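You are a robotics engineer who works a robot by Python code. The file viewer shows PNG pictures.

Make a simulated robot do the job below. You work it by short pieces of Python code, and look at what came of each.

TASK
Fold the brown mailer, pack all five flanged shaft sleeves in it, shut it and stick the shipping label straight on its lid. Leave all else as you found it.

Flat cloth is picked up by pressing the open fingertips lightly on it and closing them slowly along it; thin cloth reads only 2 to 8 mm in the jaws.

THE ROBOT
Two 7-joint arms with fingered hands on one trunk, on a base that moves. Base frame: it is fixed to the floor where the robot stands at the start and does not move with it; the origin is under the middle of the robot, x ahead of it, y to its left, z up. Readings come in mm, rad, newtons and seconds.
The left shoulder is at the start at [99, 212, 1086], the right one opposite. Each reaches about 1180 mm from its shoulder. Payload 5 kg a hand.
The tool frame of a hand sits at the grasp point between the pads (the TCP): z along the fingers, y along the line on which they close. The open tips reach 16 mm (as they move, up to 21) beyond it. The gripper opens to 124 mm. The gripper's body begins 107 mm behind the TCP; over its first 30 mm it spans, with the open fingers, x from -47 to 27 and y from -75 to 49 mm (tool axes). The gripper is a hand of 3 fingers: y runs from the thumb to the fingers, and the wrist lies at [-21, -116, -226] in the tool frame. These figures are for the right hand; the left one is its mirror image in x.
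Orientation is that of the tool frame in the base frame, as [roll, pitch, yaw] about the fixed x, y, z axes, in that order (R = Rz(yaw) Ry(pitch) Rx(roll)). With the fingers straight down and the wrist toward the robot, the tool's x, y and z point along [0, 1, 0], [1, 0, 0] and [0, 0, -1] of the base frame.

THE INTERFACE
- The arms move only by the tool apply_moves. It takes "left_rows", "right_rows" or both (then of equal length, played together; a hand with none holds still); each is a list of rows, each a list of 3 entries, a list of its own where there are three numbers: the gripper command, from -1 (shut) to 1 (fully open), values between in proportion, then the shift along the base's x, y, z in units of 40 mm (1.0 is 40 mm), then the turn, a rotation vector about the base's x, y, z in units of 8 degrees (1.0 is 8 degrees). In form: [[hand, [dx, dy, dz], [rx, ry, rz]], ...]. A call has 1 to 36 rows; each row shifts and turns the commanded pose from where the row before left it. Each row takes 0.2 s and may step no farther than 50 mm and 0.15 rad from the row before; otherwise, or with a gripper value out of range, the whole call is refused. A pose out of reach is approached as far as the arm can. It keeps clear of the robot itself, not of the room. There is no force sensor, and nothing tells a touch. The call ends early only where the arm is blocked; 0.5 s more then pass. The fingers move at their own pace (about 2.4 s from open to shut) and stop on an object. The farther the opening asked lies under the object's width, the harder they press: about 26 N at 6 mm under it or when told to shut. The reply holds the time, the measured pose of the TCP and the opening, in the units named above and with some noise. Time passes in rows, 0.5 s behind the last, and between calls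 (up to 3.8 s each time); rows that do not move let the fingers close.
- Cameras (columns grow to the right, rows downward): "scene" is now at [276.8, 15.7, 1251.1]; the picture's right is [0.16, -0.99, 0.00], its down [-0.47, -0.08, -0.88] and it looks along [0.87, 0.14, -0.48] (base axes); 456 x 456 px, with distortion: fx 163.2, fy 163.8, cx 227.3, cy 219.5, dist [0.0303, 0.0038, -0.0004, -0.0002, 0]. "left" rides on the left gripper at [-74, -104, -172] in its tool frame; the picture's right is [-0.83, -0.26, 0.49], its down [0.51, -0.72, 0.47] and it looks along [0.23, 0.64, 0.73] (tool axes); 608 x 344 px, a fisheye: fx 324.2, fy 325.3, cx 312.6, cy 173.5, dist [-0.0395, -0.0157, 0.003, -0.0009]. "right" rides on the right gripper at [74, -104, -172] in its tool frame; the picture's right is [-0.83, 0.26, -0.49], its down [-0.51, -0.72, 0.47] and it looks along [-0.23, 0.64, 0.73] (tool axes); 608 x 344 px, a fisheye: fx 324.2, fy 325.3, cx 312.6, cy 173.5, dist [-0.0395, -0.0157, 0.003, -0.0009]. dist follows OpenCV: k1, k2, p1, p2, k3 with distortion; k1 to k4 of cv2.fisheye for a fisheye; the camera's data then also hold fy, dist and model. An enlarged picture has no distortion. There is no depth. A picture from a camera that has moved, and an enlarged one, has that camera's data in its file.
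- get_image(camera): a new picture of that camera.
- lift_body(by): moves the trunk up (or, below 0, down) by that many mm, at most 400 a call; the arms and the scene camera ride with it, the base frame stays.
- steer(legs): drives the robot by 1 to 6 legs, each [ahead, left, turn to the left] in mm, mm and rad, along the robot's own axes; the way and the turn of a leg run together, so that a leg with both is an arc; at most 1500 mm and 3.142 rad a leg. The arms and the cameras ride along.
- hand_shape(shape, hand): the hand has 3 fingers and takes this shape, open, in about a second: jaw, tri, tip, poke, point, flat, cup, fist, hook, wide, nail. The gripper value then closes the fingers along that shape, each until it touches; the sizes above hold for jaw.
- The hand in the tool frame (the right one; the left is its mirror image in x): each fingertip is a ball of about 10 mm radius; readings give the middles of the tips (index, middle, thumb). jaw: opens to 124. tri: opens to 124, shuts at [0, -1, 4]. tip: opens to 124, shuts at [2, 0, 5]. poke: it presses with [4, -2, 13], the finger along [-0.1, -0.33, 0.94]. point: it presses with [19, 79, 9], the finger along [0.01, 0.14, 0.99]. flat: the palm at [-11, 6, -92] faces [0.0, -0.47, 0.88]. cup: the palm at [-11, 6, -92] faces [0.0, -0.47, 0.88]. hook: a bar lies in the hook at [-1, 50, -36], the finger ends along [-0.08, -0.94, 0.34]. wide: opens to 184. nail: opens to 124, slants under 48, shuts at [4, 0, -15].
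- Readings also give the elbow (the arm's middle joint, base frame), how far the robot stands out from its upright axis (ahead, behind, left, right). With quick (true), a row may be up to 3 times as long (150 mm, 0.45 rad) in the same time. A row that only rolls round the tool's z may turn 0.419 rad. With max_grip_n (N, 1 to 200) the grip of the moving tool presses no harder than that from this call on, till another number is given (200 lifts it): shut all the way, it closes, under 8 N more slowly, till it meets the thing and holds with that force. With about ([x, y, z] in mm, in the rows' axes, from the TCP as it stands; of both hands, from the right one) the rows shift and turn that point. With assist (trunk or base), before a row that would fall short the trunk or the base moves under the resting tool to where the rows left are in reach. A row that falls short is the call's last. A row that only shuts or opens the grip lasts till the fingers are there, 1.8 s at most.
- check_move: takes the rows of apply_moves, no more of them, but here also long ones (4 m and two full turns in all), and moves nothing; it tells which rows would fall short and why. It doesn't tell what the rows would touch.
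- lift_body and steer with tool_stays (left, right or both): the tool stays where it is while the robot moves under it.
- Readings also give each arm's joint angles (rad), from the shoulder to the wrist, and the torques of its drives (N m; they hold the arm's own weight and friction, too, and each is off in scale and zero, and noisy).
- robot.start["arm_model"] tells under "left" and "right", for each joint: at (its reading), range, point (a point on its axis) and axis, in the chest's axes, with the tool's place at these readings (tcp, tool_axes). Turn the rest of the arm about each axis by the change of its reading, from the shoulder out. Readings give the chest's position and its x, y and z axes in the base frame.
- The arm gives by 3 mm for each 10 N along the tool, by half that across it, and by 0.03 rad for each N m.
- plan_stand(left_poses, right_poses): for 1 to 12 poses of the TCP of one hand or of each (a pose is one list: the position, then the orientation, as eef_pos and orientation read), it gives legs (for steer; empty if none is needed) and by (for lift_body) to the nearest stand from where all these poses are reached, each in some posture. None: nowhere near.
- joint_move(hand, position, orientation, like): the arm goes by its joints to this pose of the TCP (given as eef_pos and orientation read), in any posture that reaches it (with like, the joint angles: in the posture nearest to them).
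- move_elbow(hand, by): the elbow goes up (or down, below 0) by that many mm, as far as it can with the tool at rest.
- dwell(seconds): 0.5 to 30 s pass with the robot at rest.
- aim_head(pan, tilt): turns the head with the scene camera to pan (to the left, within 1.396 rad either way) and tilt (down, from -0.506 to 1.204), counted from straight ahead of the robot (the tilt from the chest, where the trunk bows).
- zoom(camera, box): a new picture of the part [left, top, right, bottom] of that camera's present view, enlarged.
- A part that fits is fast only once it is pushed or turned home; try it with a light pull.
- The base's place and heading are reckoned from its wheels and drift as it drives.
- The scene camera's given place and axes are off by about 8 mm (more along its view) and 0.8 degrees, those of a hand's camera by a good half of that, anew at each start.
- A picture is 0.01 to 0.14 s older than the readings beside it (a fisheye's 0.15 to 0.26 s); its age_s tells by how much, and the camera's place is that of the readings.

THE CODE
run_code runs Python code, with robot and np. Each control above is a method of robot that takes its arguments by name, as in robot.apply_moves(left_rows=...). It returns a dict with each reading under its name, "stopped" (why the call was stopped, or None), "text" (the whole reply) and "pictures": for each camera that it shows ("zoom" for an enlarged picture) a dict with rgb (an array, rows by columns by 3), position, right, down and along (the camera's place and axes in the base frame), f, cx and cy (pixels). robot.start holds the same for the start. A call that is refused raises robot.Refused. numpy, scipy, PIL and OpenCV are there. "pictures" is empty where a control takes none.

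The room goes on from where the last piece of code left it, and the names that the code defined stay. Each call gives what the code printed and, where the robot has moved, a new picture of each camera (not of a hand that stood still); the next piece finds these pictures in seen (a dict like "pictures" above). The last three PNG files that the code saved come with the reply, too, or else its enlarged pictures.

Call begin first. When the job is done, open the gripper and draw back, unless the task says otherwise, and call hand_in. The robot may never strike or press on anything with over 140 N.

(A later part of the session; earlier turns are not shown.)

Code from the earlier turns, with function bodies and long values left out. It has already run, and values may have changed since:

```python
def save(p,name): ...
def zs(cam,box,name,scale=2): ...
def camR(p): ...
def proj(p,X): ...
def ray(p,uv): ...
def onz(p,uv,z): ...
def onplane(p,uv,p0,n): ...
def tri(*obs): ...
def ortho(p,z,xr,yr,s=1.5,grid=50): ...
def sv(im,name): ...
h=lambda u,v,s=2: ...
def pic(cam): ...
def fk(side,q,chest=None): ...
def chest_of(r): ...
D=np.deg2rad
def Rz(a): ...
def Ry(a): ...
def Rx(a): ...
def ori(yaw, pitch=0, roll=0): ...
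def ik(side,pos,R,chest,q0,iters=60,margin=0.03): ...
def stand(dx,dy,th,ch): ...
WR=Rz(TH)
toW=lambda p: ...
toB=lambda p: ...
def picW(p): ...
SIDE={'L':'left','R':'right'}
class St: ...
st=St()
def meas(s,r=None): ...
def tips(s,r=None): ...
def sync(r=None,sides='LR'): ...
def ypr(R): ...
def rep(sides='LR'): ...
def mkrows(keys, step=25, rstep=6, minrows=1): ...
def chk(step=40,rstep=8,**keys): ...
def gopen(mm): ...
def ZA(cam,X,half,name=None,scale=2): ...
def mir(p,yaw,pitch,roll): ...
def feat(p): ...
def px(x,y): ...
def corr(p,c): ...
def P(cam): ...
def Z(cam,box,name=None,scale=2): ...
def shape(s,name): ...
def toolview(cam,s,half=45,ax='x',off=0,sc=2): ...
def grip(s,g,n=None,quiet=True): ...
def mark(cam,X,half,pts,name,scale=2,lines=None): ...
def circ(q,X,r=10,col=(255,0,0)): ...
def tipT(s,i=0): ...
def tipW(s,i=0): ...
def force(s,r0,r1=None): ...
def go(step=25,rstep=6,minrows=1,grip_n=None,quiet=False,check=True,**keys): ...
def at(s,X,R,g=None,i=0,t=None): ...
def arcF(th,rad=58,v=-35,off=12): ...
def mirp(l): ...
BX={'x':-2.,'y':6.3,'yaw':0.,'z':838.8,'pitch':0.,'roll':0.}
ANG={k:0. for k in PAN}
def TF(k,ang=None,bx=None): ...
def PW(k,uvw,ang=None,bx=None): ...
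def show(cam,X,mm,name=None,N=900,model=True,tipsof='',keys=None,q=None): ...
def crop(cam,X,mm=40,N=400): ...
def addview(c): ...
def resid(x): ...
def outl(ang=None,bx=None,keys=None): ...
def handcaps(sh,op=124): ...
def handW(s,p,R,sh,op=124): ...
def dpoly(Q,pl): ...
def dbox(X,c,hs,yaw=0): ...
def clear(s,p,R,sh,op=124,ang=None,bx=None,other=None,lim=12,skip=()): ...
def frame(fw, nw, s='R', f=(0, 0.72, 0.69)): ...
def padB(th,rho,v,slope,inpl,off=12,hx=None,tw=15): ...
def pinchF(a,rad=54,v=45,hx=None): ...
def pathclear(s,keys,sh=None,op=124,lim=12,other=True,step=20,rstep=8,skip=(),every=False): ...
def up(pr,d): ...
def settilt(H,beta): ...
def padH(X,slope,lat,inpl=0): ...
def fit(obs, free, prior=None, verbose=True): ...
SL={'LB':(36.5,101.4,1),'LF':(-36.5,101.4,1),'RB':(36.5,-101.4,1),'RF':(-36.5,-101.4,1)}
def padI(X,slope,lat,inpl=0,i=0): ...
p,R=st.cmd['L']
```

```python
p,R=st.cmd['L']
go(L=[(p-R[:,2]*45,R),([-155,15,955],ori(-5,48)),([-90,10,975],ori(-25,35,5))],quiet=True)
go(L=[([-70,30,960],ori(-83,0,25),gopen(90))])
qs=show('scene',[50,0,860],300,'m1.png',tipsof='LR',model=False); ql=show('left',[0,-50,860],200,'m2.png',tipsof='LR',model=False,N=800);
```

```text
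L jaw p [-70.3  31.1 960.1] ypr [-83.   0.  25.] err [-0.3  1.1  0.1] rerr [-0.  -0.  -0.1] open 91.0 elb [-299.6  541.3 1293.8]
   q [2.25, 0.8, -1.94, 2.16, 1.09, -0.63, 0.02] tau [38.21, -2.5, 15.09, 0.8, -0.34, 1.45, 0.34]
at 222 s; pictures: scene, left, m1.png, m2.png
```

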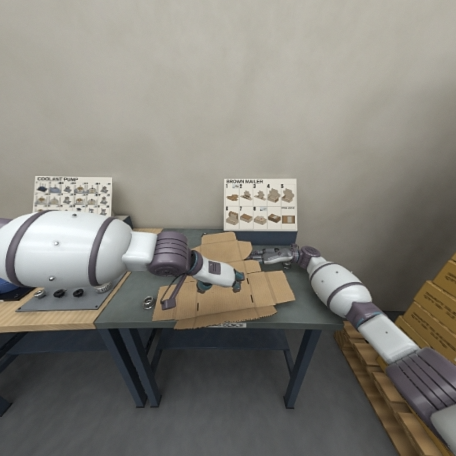

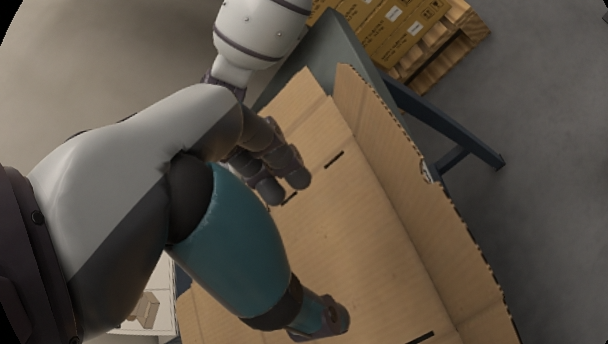

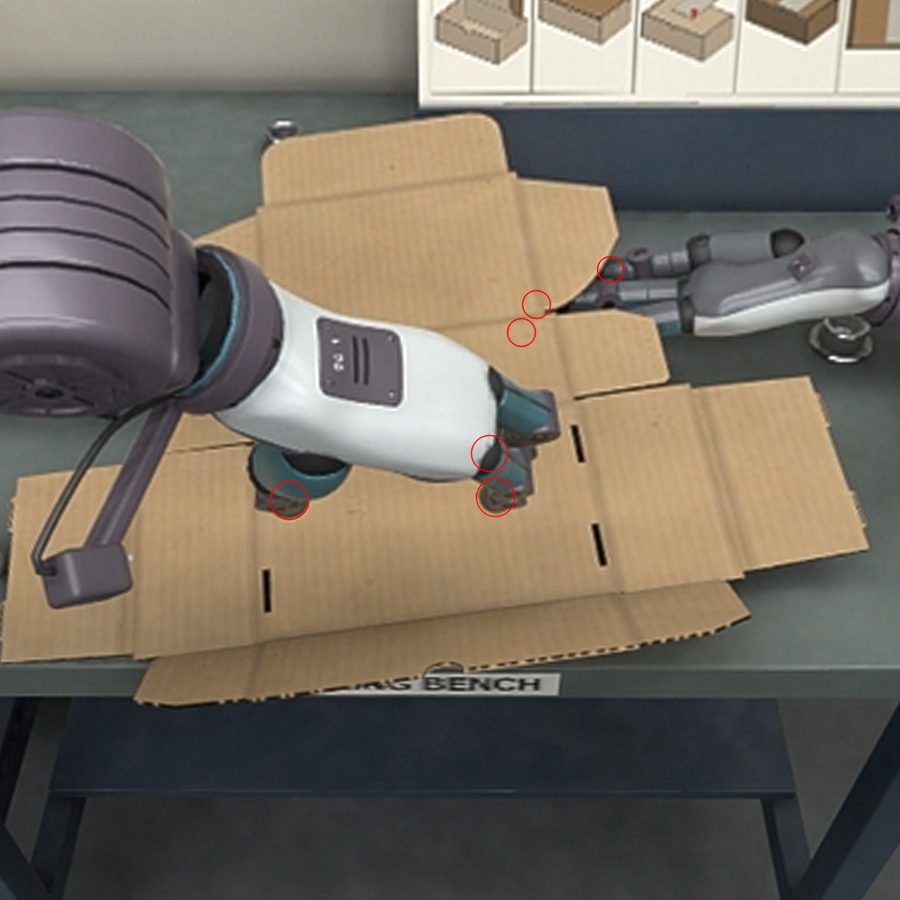

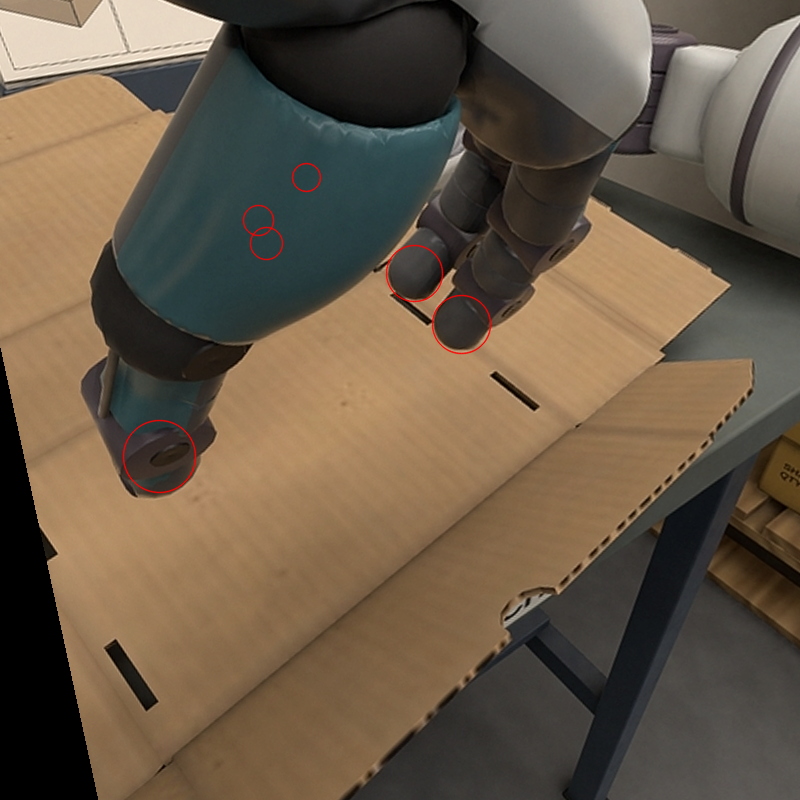

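```python
fit([(qs,'base',SL['LF'],(267,590)),(qs,'base',SL['RB'],(579,443)),(qs,'base',SL['RF'],(599,544)),(ql,'base',SL['LF'],(131,675)),(ql,'base',SL['RF'],(515,390)),(ql,'base',SL['RB'],(412,309)),
 (qs,'SR',(-70.8,-181.9),(744,577)),(ql,'SR',(-70.8,-181.9),(663,356)),(qs,'lid',(276,-97.3),(514,172)),(qs,'lid',(276,97.3),(258,208)),(qs,'eFR',(-124.8,-169.6),(750,616)),(ql,'eFR',(-124.8,-169.6),(751,360)),(qs,'eFL',(-124.8,169.6),(135,698))],['x','y','z','yaw','pitch','roll','B','F','SR'])
ANG.update(lid=0,DR=0)
print(PW('base',[(-69,108),(-69,-108),(69,108),(69,-108)]))
```

```text
{'x': -12.3, 'y': 14.5, 'z': 867.7, 'yaw': 6.9, 'pitch': -11.7, 'roll': -5.1, 'B': -10.8, 'F': 44.5, 'SR': 0.2} res [0.5 1.1 0.1 1.1 1.2 1.  0.4 0.7 1.4 0.7 0.9 0.3 1.1]
[[ -90.3  113.4  844.2]
 [ -68.4 -100.6  863.2]
 [  43.8  129.7  872.2]
 [  65.7  -84.4  891.2]]
at 222 s; pictures: none, as the robot has not moved
```

```python
def holdpose(s,c,yaw,roll=0,press=0,zs=843.):
    T=np.array(st.last[SIDE[s]+'_fingertips']); best=None
    for pi in np.arange(-12,12,.1):
        R=ori(yaw,pi,roll); W_=T@R.T; d=abs(W_[2,2]-W_[:2,2].min())
        if best is None or d<best[0]: best=(d,R,W_)
    _,R,W_=best; i=W_[:2,2].argmin(); mid=(W_[2]+W_[i])/2
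    return np.array([c[0],c[1],zs+10.5-press])-mid,R
hp=holdpose('L',(-18,10),-83,35,0)
go(L=[up(hp,[-3,0,45])],quiet=True); rb=st.last
go(L=[up(hp,[0,0,3])],step=6); print(force('L',rb))
go(L=[up(hp,[0,0,-8])],step=4); print(force('L',rb),tips('L'))
BX.update(z=841.7,pitch=0,roll=0,x=-10); ANG.update(B=42,SR=0)
qs=show('scene',[50,0,880],300,'m1.png',tipsof='LR'); ql=show('left',[0,-50,860],200,'m2.png',tipsof='LR',N=800);
```

```text
L jaw p [-18.9   8.7 871.1] ypr [-83.2   3.   35.1] err [-2.1 -1.7  8.1] rerr [ 0.5 -0.1  0.2] open 89.7 elb [-279.7  519.4 1195.7]
   q [1.99, 0.76, -1.88, 2.05, 0.63, -0.57, 0.13] tau [31.89, 2.01, 8.18, 1.61, 0.35, -0.25, 0.49]
[  1.2   2.1 -12.5]
L jaw p [-17.2   8.5 860. ] ypr [-83.3   3.5  35.1] err [-0.4 -1.9  8. ] rerr [ 0.1 -0.1 -0.3] open 88.8 elb [-280.1  522.2 1188.5]
   q [1.97, 0.75, -1.88, 2.04, 0.62, -0.55, 0.12] tau [27.89, 1.33, 5.66, 3.6, 1.16, 0.01, 0.84]
[ -3.1   1.1 -15.6] [[-15.8 -46.6 854.4]
 [  3.  -43.9 867.8]
 [-19.   65.1 855.2]]
at 227 s; pictures: scene, left, m1.png, m2.png
```

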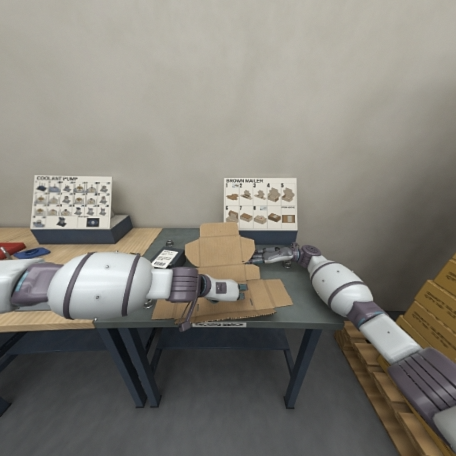

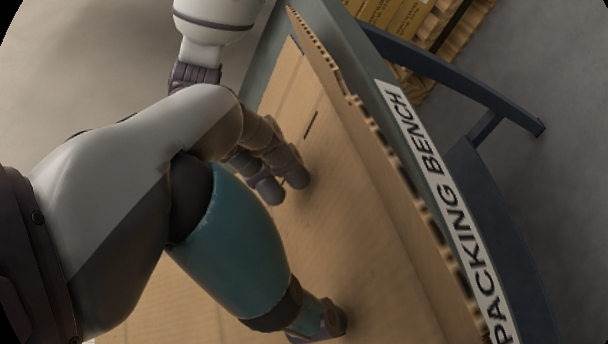

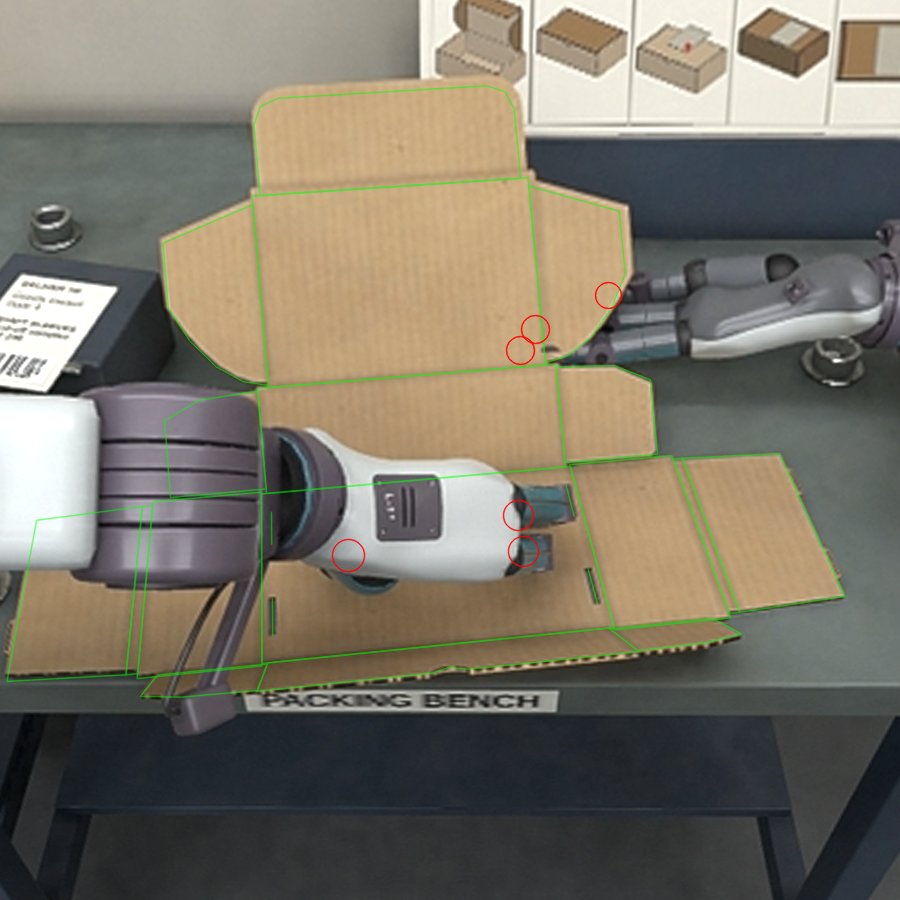

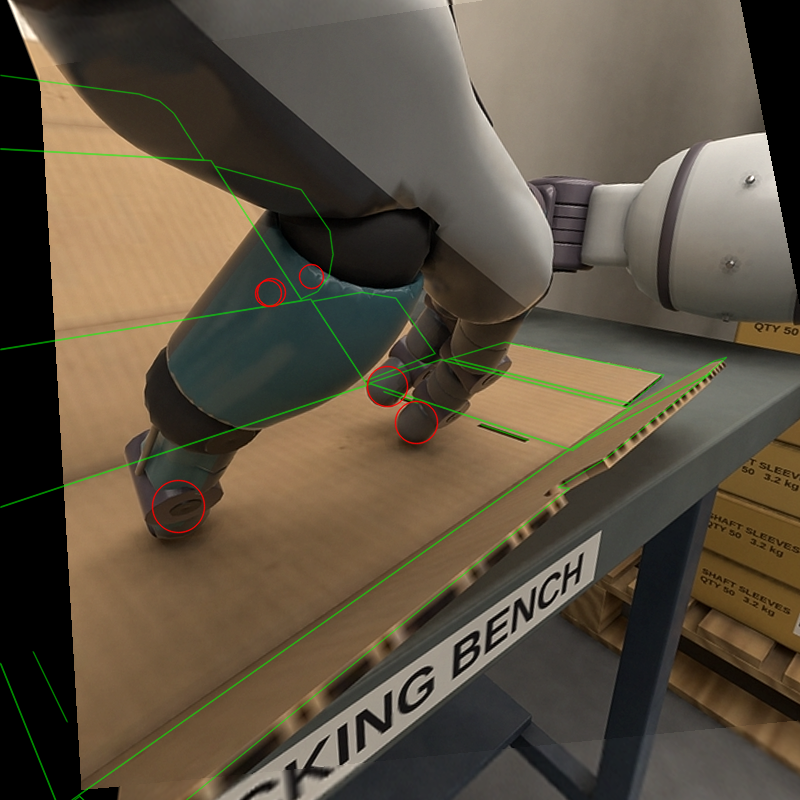

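```python
_hc=handcaps
def handcaps(sh,op=124,T=None):
    Pn,Rn,Nn=_hc(sh,op)
    if T is not None:
        Pn=Pn.copy(); Nn_=np.array(Nn)
        for f,t in zip(('ix','mi','th'),T):
            idx=np.where([n.startswith(f) for n in Nn])[0]; d=np.array(t)-Pn[idx[-1]]; w=np.linalg.norm(Pn[idx]-Pn[idx[0]],axis=1); Pn[idx]+=np.outer(w/w[-1],d).clip(-25,25)
    return Pn,Rn,Nn
def handW(s,p,R,sh,op=124):
    T=None
    if sh==st.last[SIDE[s]+'_shape'] and (sh in('flat','point','poke') or abs(op-st.last[SIDE[s]+'_opening'])<4): T=np.array(st.last[SIDE[s]+'_fingertips'])*([-1,1,1] if s=='L' else 1)
    Pn,Rn,Nn=handcaps(sh,op,T)
    if s=='L': Pn=Pn*[-1,1,1]
    return Pn@R.T+p,Rn,Nn
def padB(th,rho,v,slope,inpl,off=11.5,tw=30):
    Rb,_=TF('base'); t=D(th); e=Rb@np.array([np.cos(t),0,np.sin(t)]); n=Rb@np.array([-np.sin(t),0,np.cos(t)]); a=Rb[:,1]; H=PW('base',[69.1,0])
    fw=a*np.cos(D(inpl))-e*np.sin(D(inpl)); fw=fw*np.cos(D(slope))-n*np.sin(D(slope))
    R=frame(fw,n*np.cos(D(tw))+e*np.sin(D(tw))); X=H+e*rho-n*off+a*v; return X-R@tipT('R',1),R
oth=('L',*meas('L'),'jaw',89); print(clear('R',*meas('R'),'flat',lim=20))
ch=chest_of(st.last); q=st.last['right_joint angles']
plan=[(48,82,-72,0,8,45),(58,70,-72,-3,14,35),(70,60,-72,-6,20,30),(90,58,-72,-8,22,25),(108,58,-72,-8,25,25),(122,58,-72,-8,27,25)]
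for th,rho,v,sl,ip,tw in plan:
    p,R=padB(th,rho,v,sl,ip,tw=tw); a=dict(ANG,B=th); q,e=ik('right',toB(p),WR@R,ch,q,iters=200)
    print(th,'ik %.1f'%e,np.round(q,1),'|',clear('R',p,R,'flat',ang=a,other=oth,lim=20),'| L:',clear(*oth,ang=a,lim=30,skip=('base','table','F','eFL','eFR','SL')))
```

```text
DR/mi1:-12 lid/mi2:-11 eBR/mi0:-5 B/mi1:-4
48 ik 0.0 [ 1.5  0.4 -0.7  0.7  2.4 -1.7  1.5] | DR/mi0:-1 lid/mi2:-0 B/mi2:3 eBR/mi1:6 | L: 
58 ik 0.2 [ 1.5  0.4 -0.7  0.7  2.3 -1.8  1.1] | B/mi2:-0 lid/mi2:0 DR/mi1:3 eBR/mi1:4 | L: 
70 ik 0.2 [ 1.5  0.4 -0.7  0.8  2.2 -1.9  0.9] | B/mi2:-0 eBR/mi1:5 lid/mi1:5 DR/mi1:6 | L: 
90 ik 0.1 [ 1.4  0.5 -0.7  1.1  2.1 -1.8  0.6] | B/mi2:-0 DR/th0:4 eBR/mi1:7 lid/mi1:7 | L: 
108 ik 0.0 [ 1.3  0.6 -0.6  1.4  2.  -1.6  0.4] | DR/th0:-0 B/mi2:-0 lid/mi1:6 eBR/mi1:7 | L: 
122 ik 0.0 [ 1.2  0.7 -0.6  1.6  1.9 -1.5  0.3] | DR/th0:-2 B/mi2:-0 lid/mi1:6 eBR/mi1:7 | L: T/wrist:6 lid/wrist:10 DL/wrist:16 B/mi1:28
at 227 s; pictures: none, as the robot has not moved
```

```python
plan=[(54,84,-72,0,8,48),(62,70,-72,-3,14,40),(72,60,-72,-6,20,35),(90,58,-72,-9,22,33)]
go(R=[padB(th,rho,v,sl,ip,tw=tw) for th,rho,v,sl,ip,tw in plan],step=10,rstep=4)
ANG['B']=90
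q1=show('scene',[50,0,930],280,tipsof='R',N=650)
plan=[(105,58,-72,-10,24,33),(120,58,-72,-11,26,33)]
go(R=[padB(th,rho,v,sl,ip,tw=tw) for th,rho,v,sl,ip,tw in plan],step=10,rstep=4); print(st.last['right_fingertips'],tips('L'))
ANG['B']=120
q2=show('scene',[50,0,930],280,tipsof='R',N=650); sv(np.hstack([q1['ov'],q2['ov']]),'m1.png')
```

```text
R flat p [  18.9 -110.9  993.8] ypr [-44.1 -99.8  50.3] err [ 0.8  3.1 -0.2] rerr [-0.4 -0.4 -0.2] open 0.0 elb [-289.6 -419.3  988.9]
   q [1.39, 0.52, -0.67, 1.09, 2.12, -1.76, 0.72] tau [44.35, 8.32, 12.37, 12.59, 2.26, -0.64, -0.49]
R flat p [ -53.6 -116.4  949.8] ypr [  2.1 -47.3  61.9] err [2.6 1.7 1.1] rerr [-0.2 -0.5 -0.1] open 0.0 elb [-366.  -484.1  958.6]
   q [1.2, 0.67, -0.59, 1.5, 1.95, -1.52, 0.4] tau [36.63, 13.52, 13.51, 11.82, 1.96, -0.26, -0.16]
[[16.0, 118.5, -30.0], [-15.4, 130.7, -24.2], [51.9, 69.1, -58.3]] [[-18.6 -47.6 853.8]
 [  1.6 -44.8 868.3]
 [-19.9  63.5 854.8]]
at 235 s; pictures: scene, right, m1.png
```

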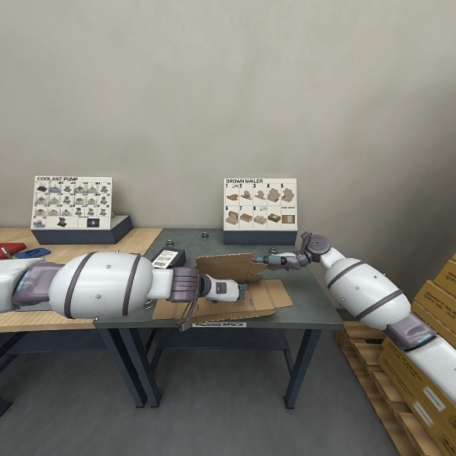

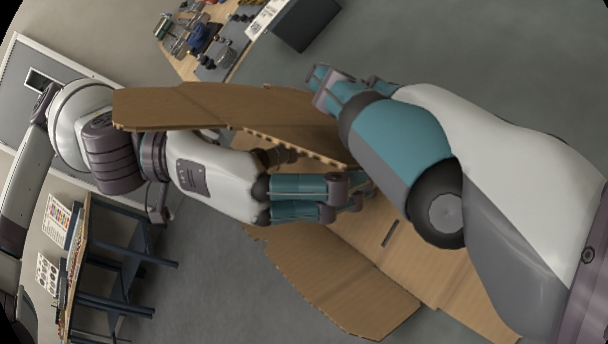

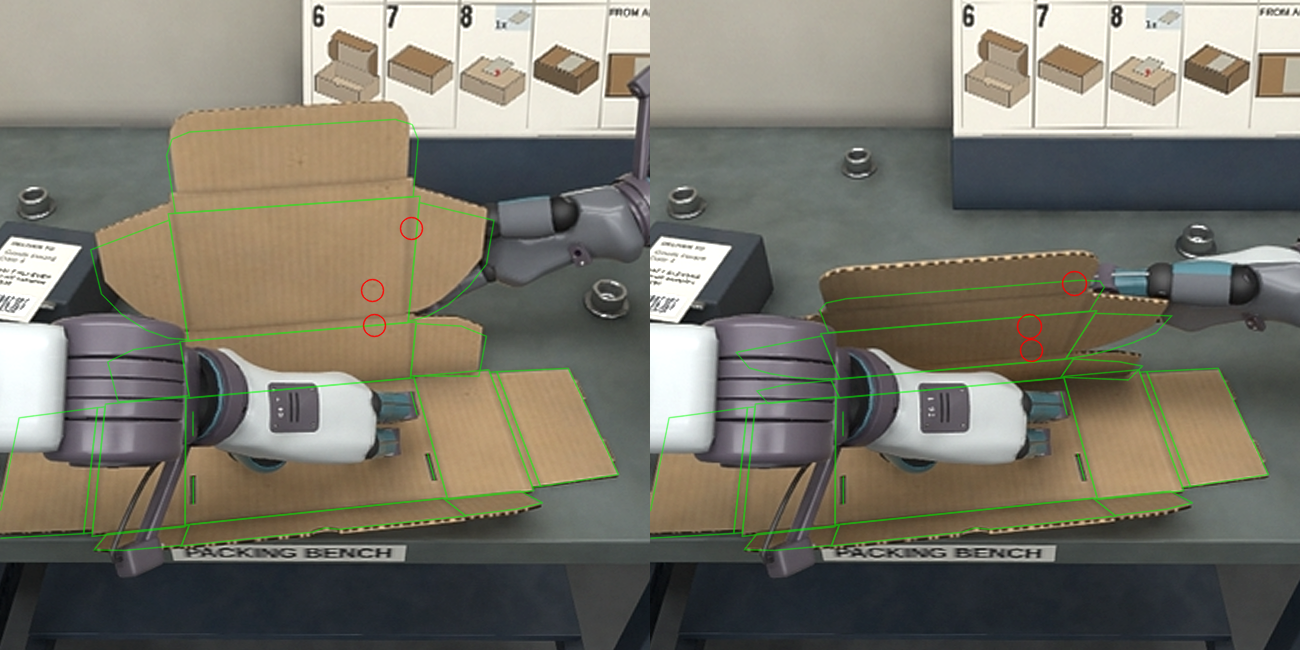

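```python
ANG['B']=114
fit([(q2,'lid',(276,-97.3),(1087-650,291)),(q2,'eBR',(124.8,-169.6),(1141-650,354)),(q2,'DR',(247.7,-160.7),(1166-650,297))],['B','lid'])
plan=[(105,58,-72,-10,24,33),(90,58,-72,-9,22,33),(75,60,-72,-6,20,35),(62,70,-72,-3,18,40)]
go(R=[padB(th,rho,v,sl,ip,tw=tw) for th,rho,v,sl,ip,tw in plan],step=10,rstep=4,quiet=True)
st.last=robot.dwell(seconds=2)
ANG.update(B=80,lid=0)
q1=show('scene',[50,0,930],280,'m1.png',tipsof='R',N=900); q2=show('right',[80,0,980],200,'m2.png',tipsof='R',N=700)
```

```text
{'B': 108.9, 'lid': 10.3} res [4.1 0.7 0.9]
at 241 s; pictures: scene, right, m1.png, m2.png
```

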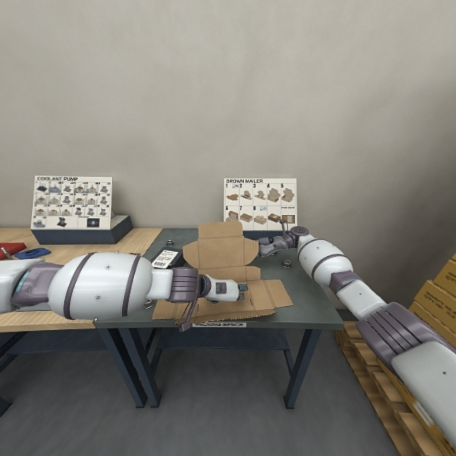

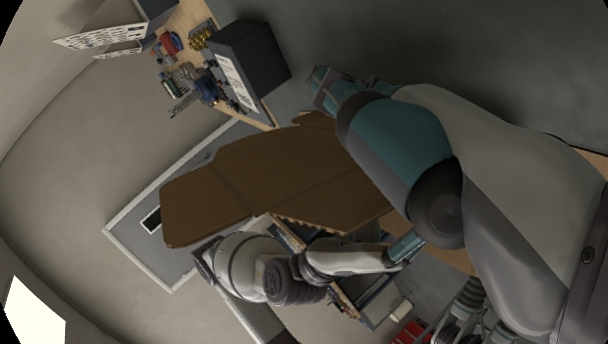

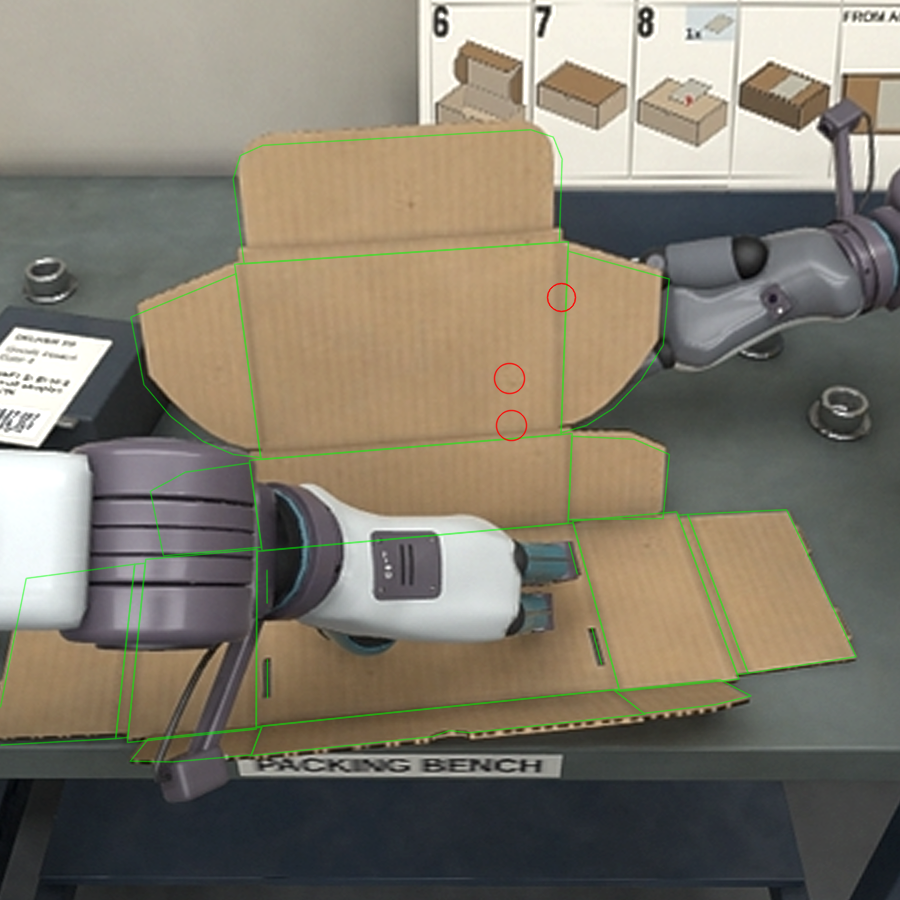

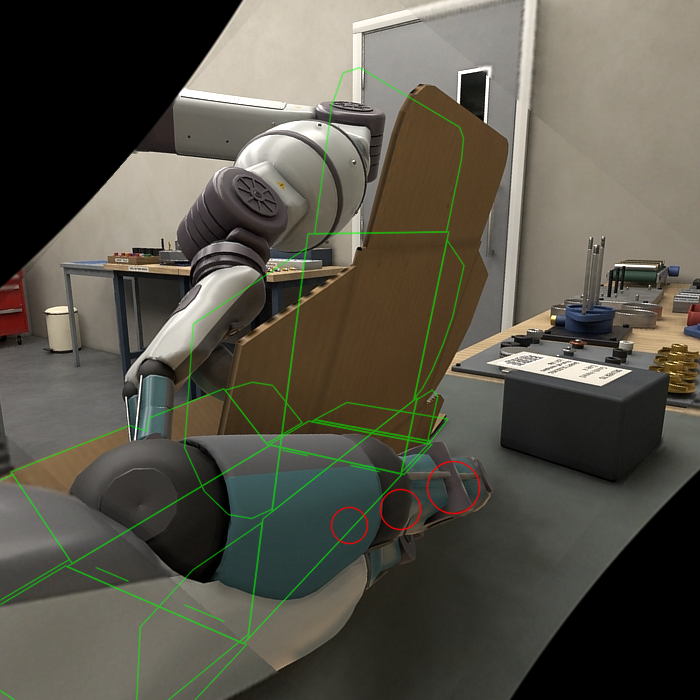

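```python
fit([(q1,'lid',(276,-97.3),(561,229)),(q1,'lid',(276,97.3),(240,248)),(q1,'DR',(247.7,-160.7),(662,268)),(q1,'DL',(247.7,160.7),(138,305)),(q1,'eBR',(124.8,-169.6),(667,450)),(q2,'DR',(247.7,-160.7),(238,340)),(q2,'lid',(276,-97.3),(357,249)),(q2,'lid',(276,97.3),(481,250))],['B','lid'])
hp=holdpose('L',(-18,9),-83,42,9); go(L=[hp],rstep=2); print(tips('L'))
plan=[(75,58,-72,-6,20,35),(90,54,-72,-10,22,36),(105,52,-72,-13,24,38),(118,52,-72,-14,26,38),(130,52,-72,-14,28,38)]
for th,rho,v,sl,ip,tw in plan[-2:]: print(clear('R',*padB(th,rho,v,sl,ip,tw=tw),'flat',ang=dict(ANG,B=th,lid=0),other=('L',*meas('L'),'jaw',89),lim=20),'|',clear('L',*meas('L'),'jaw',89,ang=dict(ANG,B=th,lid=0),lim=20))
go(R=[padB(th,rho,v,sl,ip,tw=tw) for th,rho,v,sl,ip,tw in plan],step=10,rstep=4)
ANG.update(B=126,lid=0)
q1=show('scene',[50,0,930],280,'m1.png',tipsof='R',N=800); q2=show('right',[20,-50,920],150,'m2.png',tipsof='R',N=700)
```

```text
{'B': 78.7, 'lid': -8.7} res [1.1 2.7 1.6 2.1 2.1 1.9 1.5 6.7]
L jaw p [-21.4   7.3 860.5] ypr [-83.5   4.2  42.3] err [-3.2 -1.1 10. ] rerr [ 0.6 -0.3  0. ] open 93.6 elb [-288.4  530.4 1152.7]
   q [1.86, 0.78, -1.8, 2.08, 0.39, -0.6, 0.16] tau [26.12, 1.83, 5.94, 3.07, 1.0, 0.34, 0.9]
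[[-20.3 -46.4 853.2]
 [ -2.9 -45.3 870.5]
 [-22.3  64.5 855.1]]
B/mi2:-0 eBR/mi1:8 lid/mi1:10 DR/mi1:11 | base/ix2:1 table/ix2:4
B/mi2:-0 eBR/mi1:9 lid/mi1:9 DR/mi1:10 | T/wrist:-0 base/ix2:1 table/ix2:4 lid/wrist:6 DL/wrist:13
R flat p [ -66.2 -113.6  934.5] ypr [ 11.3 -35.8  59.3] err [0.1 1.9 1.9] rerr [ 0.1 -0.7 -0.1] open 0.0 elb [-381.6 -495.6  954.1]
   q [1.16, 0.7, -0.59, 1.58, 1.89, -1.46, 0.36] tau [34.69, 15.49, 13.57, 10.01, 1.43, -0.44, -0.17]
at 247 s; pictures: scene, right, left, m1.png, m2.png
```

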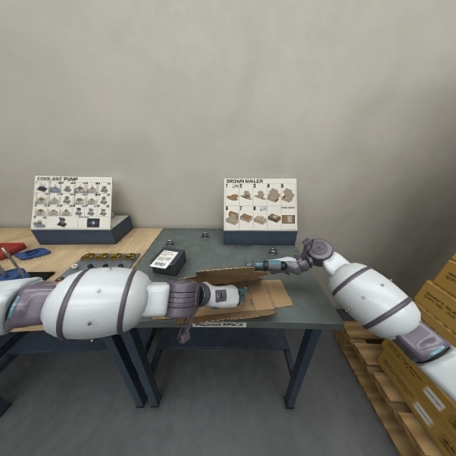

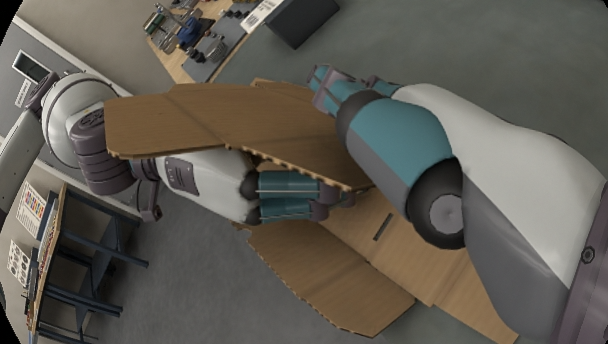

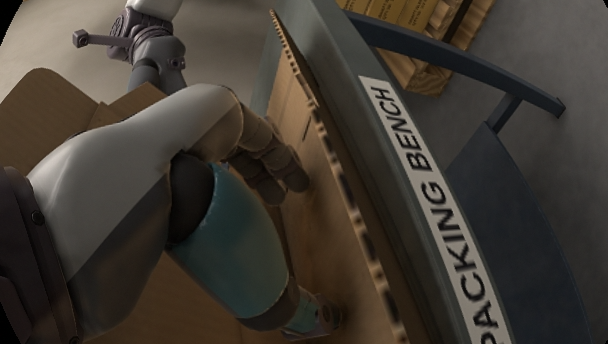

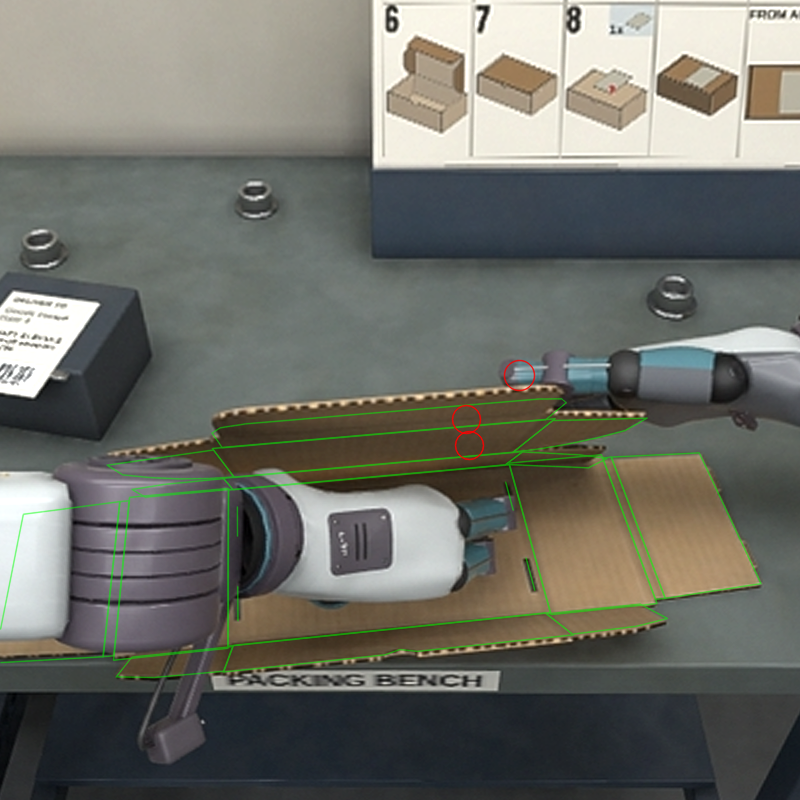

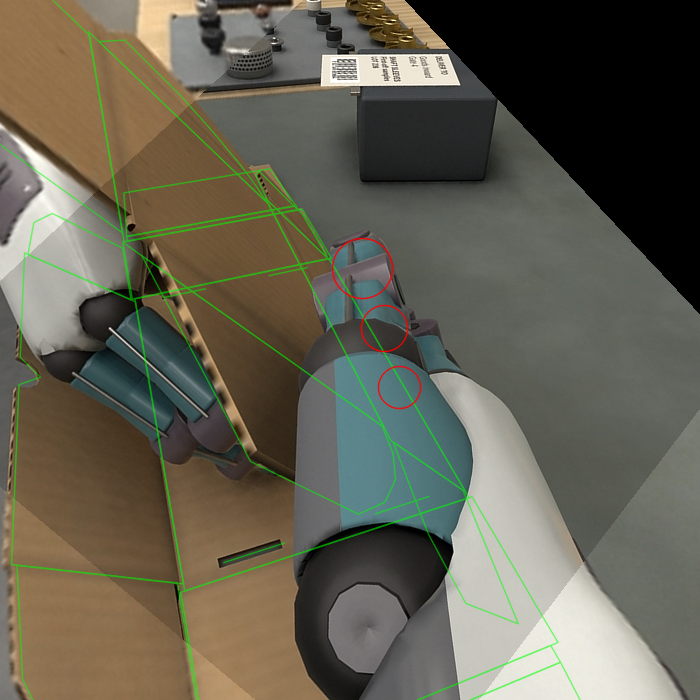

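```python
plan=[(118,52,-72,-14,26,38),(105,52,-72,-13,24,38),(90,54,-72,-10,22,36),(75,58,-72,-6,20,35),(66,66,-72,-3,20,40),(66,80,-190,-3,22,40)]
go(R=[padB(th,rho,v,sl,ip,tw=tw) for th,rho,v,sl,ip,tw in plan],step=12,rstep=4,quiet=True)
st.last=robot.dwell(seconds=2)
ANG.update(B=88,lid=0)
q1=show('scene',[50,0,930],280,'m1.png',tipsof='R',N=900); q2=show('right',[60,-50,980],200,'m2.png',tipsof='R',N=800)
```

```text
at 256 s; pictures: scene, right, m1.png, m2.png
```

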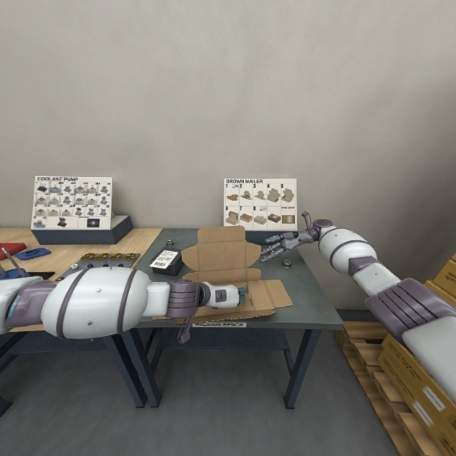

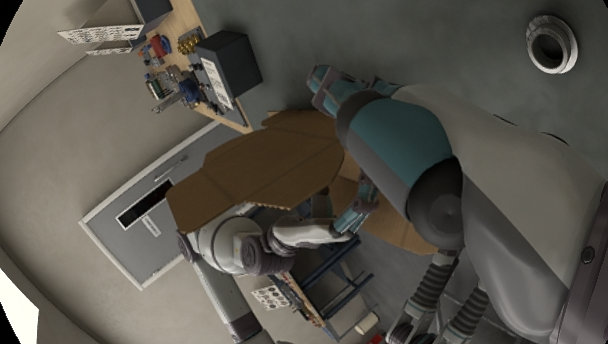

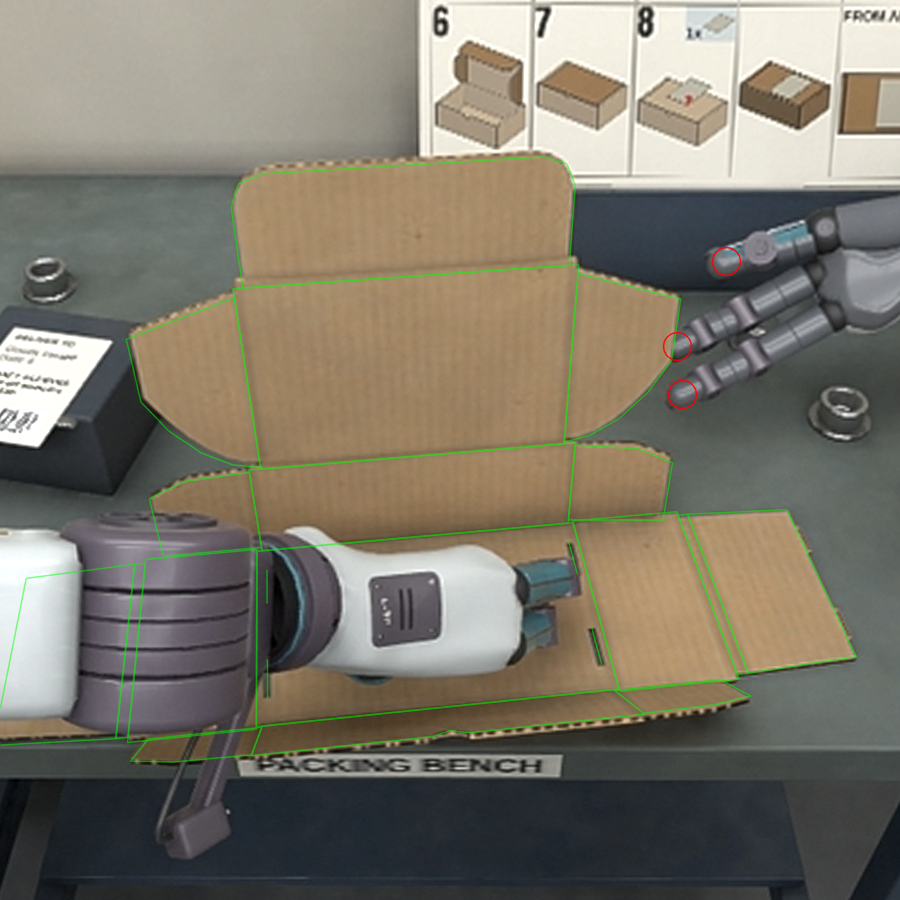

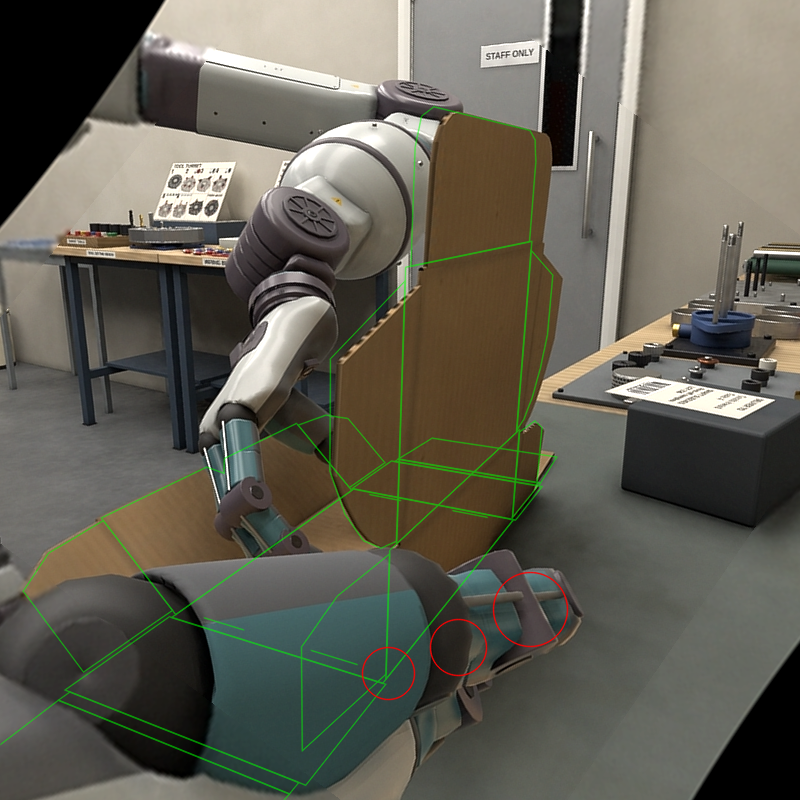

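```python
ANG.update(B=86,lid=-1)
p,R=st.cmd['R']; go(R=[(p+[0,-40,60],R)],quiet=True)
k=[([-20,-280,1020],ori(75,10,20)),([-60,-260,1000],ori(40,10,0))]; pathclear('R',k,lim=40); go(R=k,quiet=True)
p,R=st.cmd['L']; go(L=[(p+[-15,0,40],R)],quiet=True)
c=PW('base',[8,5]); hp=holdpose('L',c,-83,4,0); print(clear('L',*hp,'jaw',90,lim=25))
go(L=[up(hp,[-5,0,30]),up(hp,[0,0,4])],quiet=True); rb=st.last; go(L=[up(hp,[0,0,-5])],step=4,quiet=True); print(force('L',rb))
def drag(s,nb):
    R1,t1=TF('base'); b=dict(BX,**nb); R2,t2=TF('base',bx=b); p,R=st.cmd[s]; Rd=R2@R1.T
    go(**{s:[(t2+Rd@(p-t1),Rd@R)]},step=6,rstep=1.5); BX.update(nb)
drag('L',dict(x=-60,y=0,yaw=0))
q1=show('scene',[-20,0,900],300,'m1.png',tipsof='LR',N=900); q2=show('right',[-40,-50,880],200,'m2.png',tipsof='L',N=800)
```

```text
R 22 rows; close: DR/mi2:29@11
base/th2:-0 table/th2:3 T/wrist:24
[ 0.1 -0.1 -6.9]
L jaw p [-46.5   4.3 858.1] ypr [-90.    0.4   4. ] err [ 1.3 -0.1  4.7] rerr [-0.  -0.  -0.1] open 91.2 elb [-247.5  479.7 1251.5]
   q [2.13, 0.64, -2.0, 1.79, 1.92, -0.59, -0.7] tau [35.44, -1.19, 9.87, 3.23, 0.38, -0.04, 0.35]
at 270 s; pictures: scene, right, left, m1.png, m2.png
```

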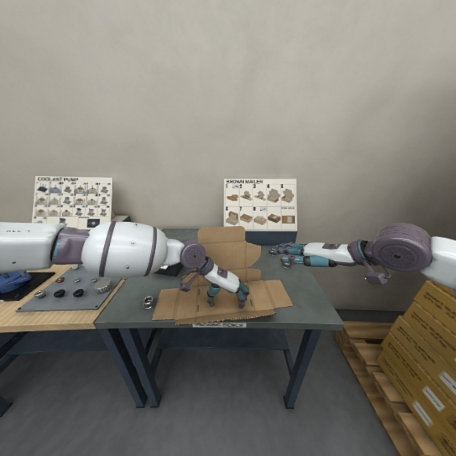

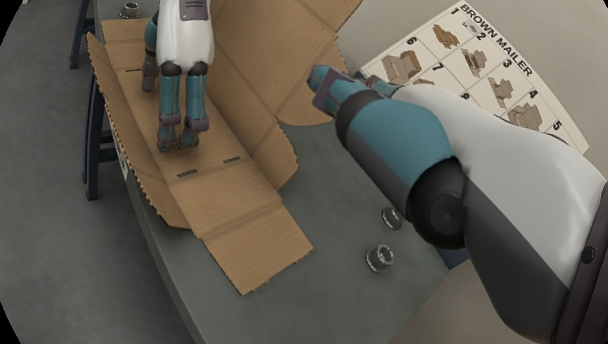

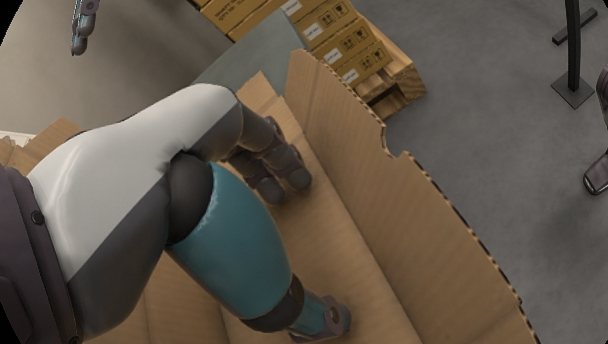

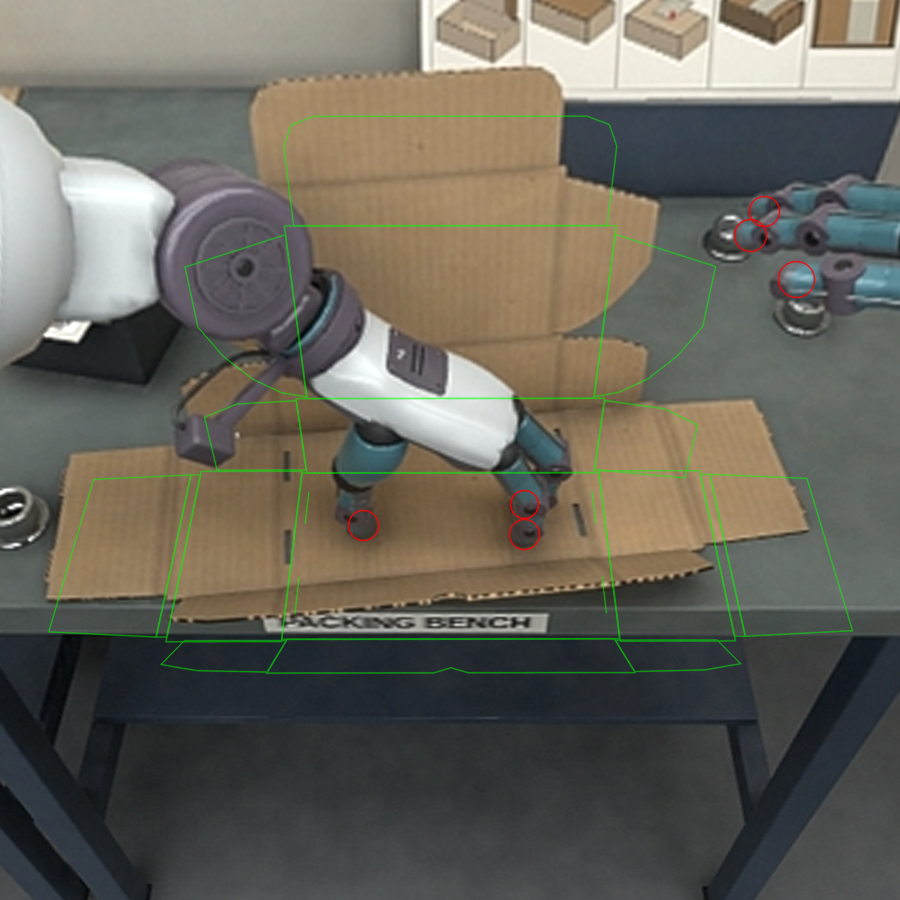

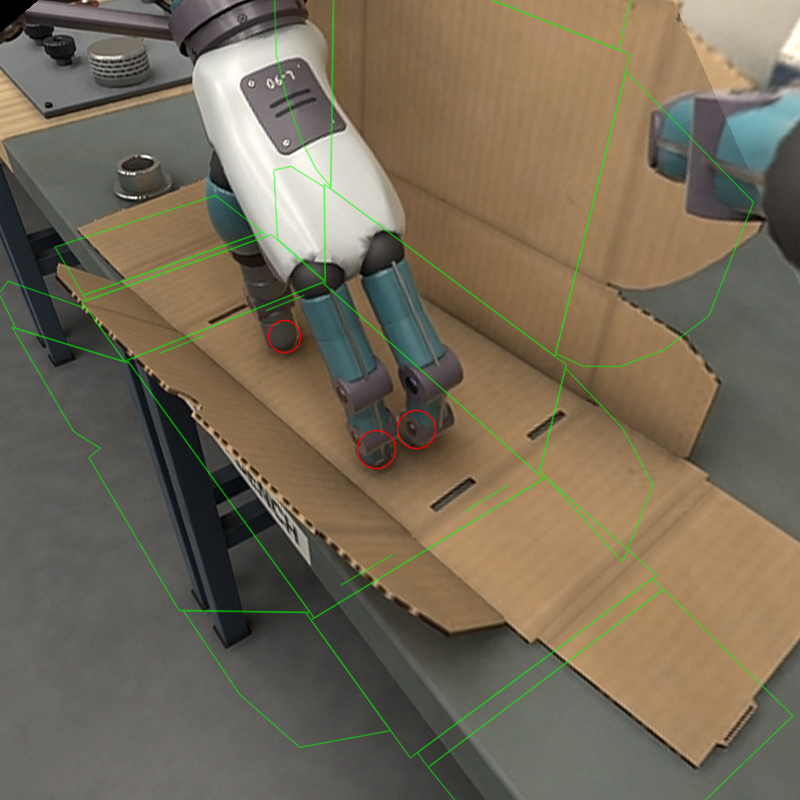

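```python
BX.update(x=-10,y=14.5,yaw=6.9)
fit([(q1,'base',SL['LB'],(287,466)),(q1,'base',SL['LF'],(289,547)),(q1,'base',SL['RF'],(579,520)),(q2,'base',SL['RB'],(546,424)),(q2,'base',SL['RF'],(453,494)),(q1,'eFR',(-124.8,-169.6),(713,566)),(q2,'eFR',(-124.8,-169.6),(452,633)),(q1,'IR',(-63.4,-258.5),(808,530))],['x','y','yaw','F'])
def lift(s,d=(0,0,40),**kw):
    p,R=st.cmd[s]; return go(**{s:[(p+np.array(d,float),R)]},quiet=True,**kw)
def hold(s,cuv,yawrel,roll=0,press=8,via=40):
    c=PW('base',cuv); hp=holdpose(s,c,yawrel+BX['yaw'],roll,0)
    go(**{s:[up(hp,[0,0,via]),up(hp,[0,0,5])]},quiet=True); rb=st.last; go(**{s:[up(hp,[0,0,-press])]},step=4,quiet=True); print('hold',s,force(s,rb),tips(s)[:,2])
lift('L',(0,0,25))
hp=holdpose('L',PW('base',[24,10]),-83,6,0); print(clear('L',*hp,'jaw',90,ang=dict(ANG,F=127),lim=25))
hold('L',[24,10],-90,6,9,via=22)
shape('R','point')
def arcF(th,rad=56,v=-35,off=11.5):
    return PW('F',(-69.1-rad,v,-off),dict(ANG,F=th))
RF=ori(30,46)
k=[([-120,-200,940],ori(30,25)),at('R',arcF(40)+[-50,-20,30],RF),at('R',arcF(40)+[-30,0,-5],RF),at('R',arcF(38),RF)]
pathclear('R',k); go(R=k,quiet=True)
print(clear('R',*at('R',arcF(126),RF)[:2],'point',ang=dict(ANG,F=126),other=('L',*meas('L'),'jaw',90),lim=25))
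go(R=[at('R',arcF(a),RF) for a in (50,65,80,95,110,124)],step=8)
ANG['F']=124
q2=show('left',PW('F',[-120,0]),130,'m2.png',tipsof='R',N=700)
go(R=[at('R',arcF(a),RF) for a in (110,95,80,65)]+[at('R',arcF(65)+[-40,0,0],RF)],step=10,quiet=True)
st.last=robot.dwell(seconds=1); ANG['F']=88
q1=show('scene',[-20,0,900],240,'m1.png',tipsof='LR',N=900); q3=show('left',PW('F',[-120,0]),130,'m3.png',tipsof='R',N=700)
```

```text
{'x': -10.4, 'y': 14.9, 'yaw': 6.6, 'F': 43.6} res [0.7 1.2 0.2 0.9 0.6 0.5 0.1 0.7]
base/th2:-0 table/th2:3 B/mi2:14 lid/wrist:17 DL/wrist:19 T/wrist:21
hold L [  2.1  -0.7 -17. ] [853.1 856.2 854.3]
R 20 rows; close: F/ix2:5@19
F/ix2:-0 table/mi1:21
R point p [-92.  -68.  840.7] ypr [30.1 46.4 -0.3] err [-1.5  1.1  1.3] rerr [-0.1 -0.5  0.1] open 0.0 elb [-516.7 -585.   967.4]
   q [0.86, 0.98, -1.03, 2.21, -0.66, -0.56, 1.5] tau [21.01, 17.62, 14.57, 9.93, -0.74, -0.45, 0.18]
at 285 s; pictures: scene, right, left, m2.png, m1.png, m3.png
```

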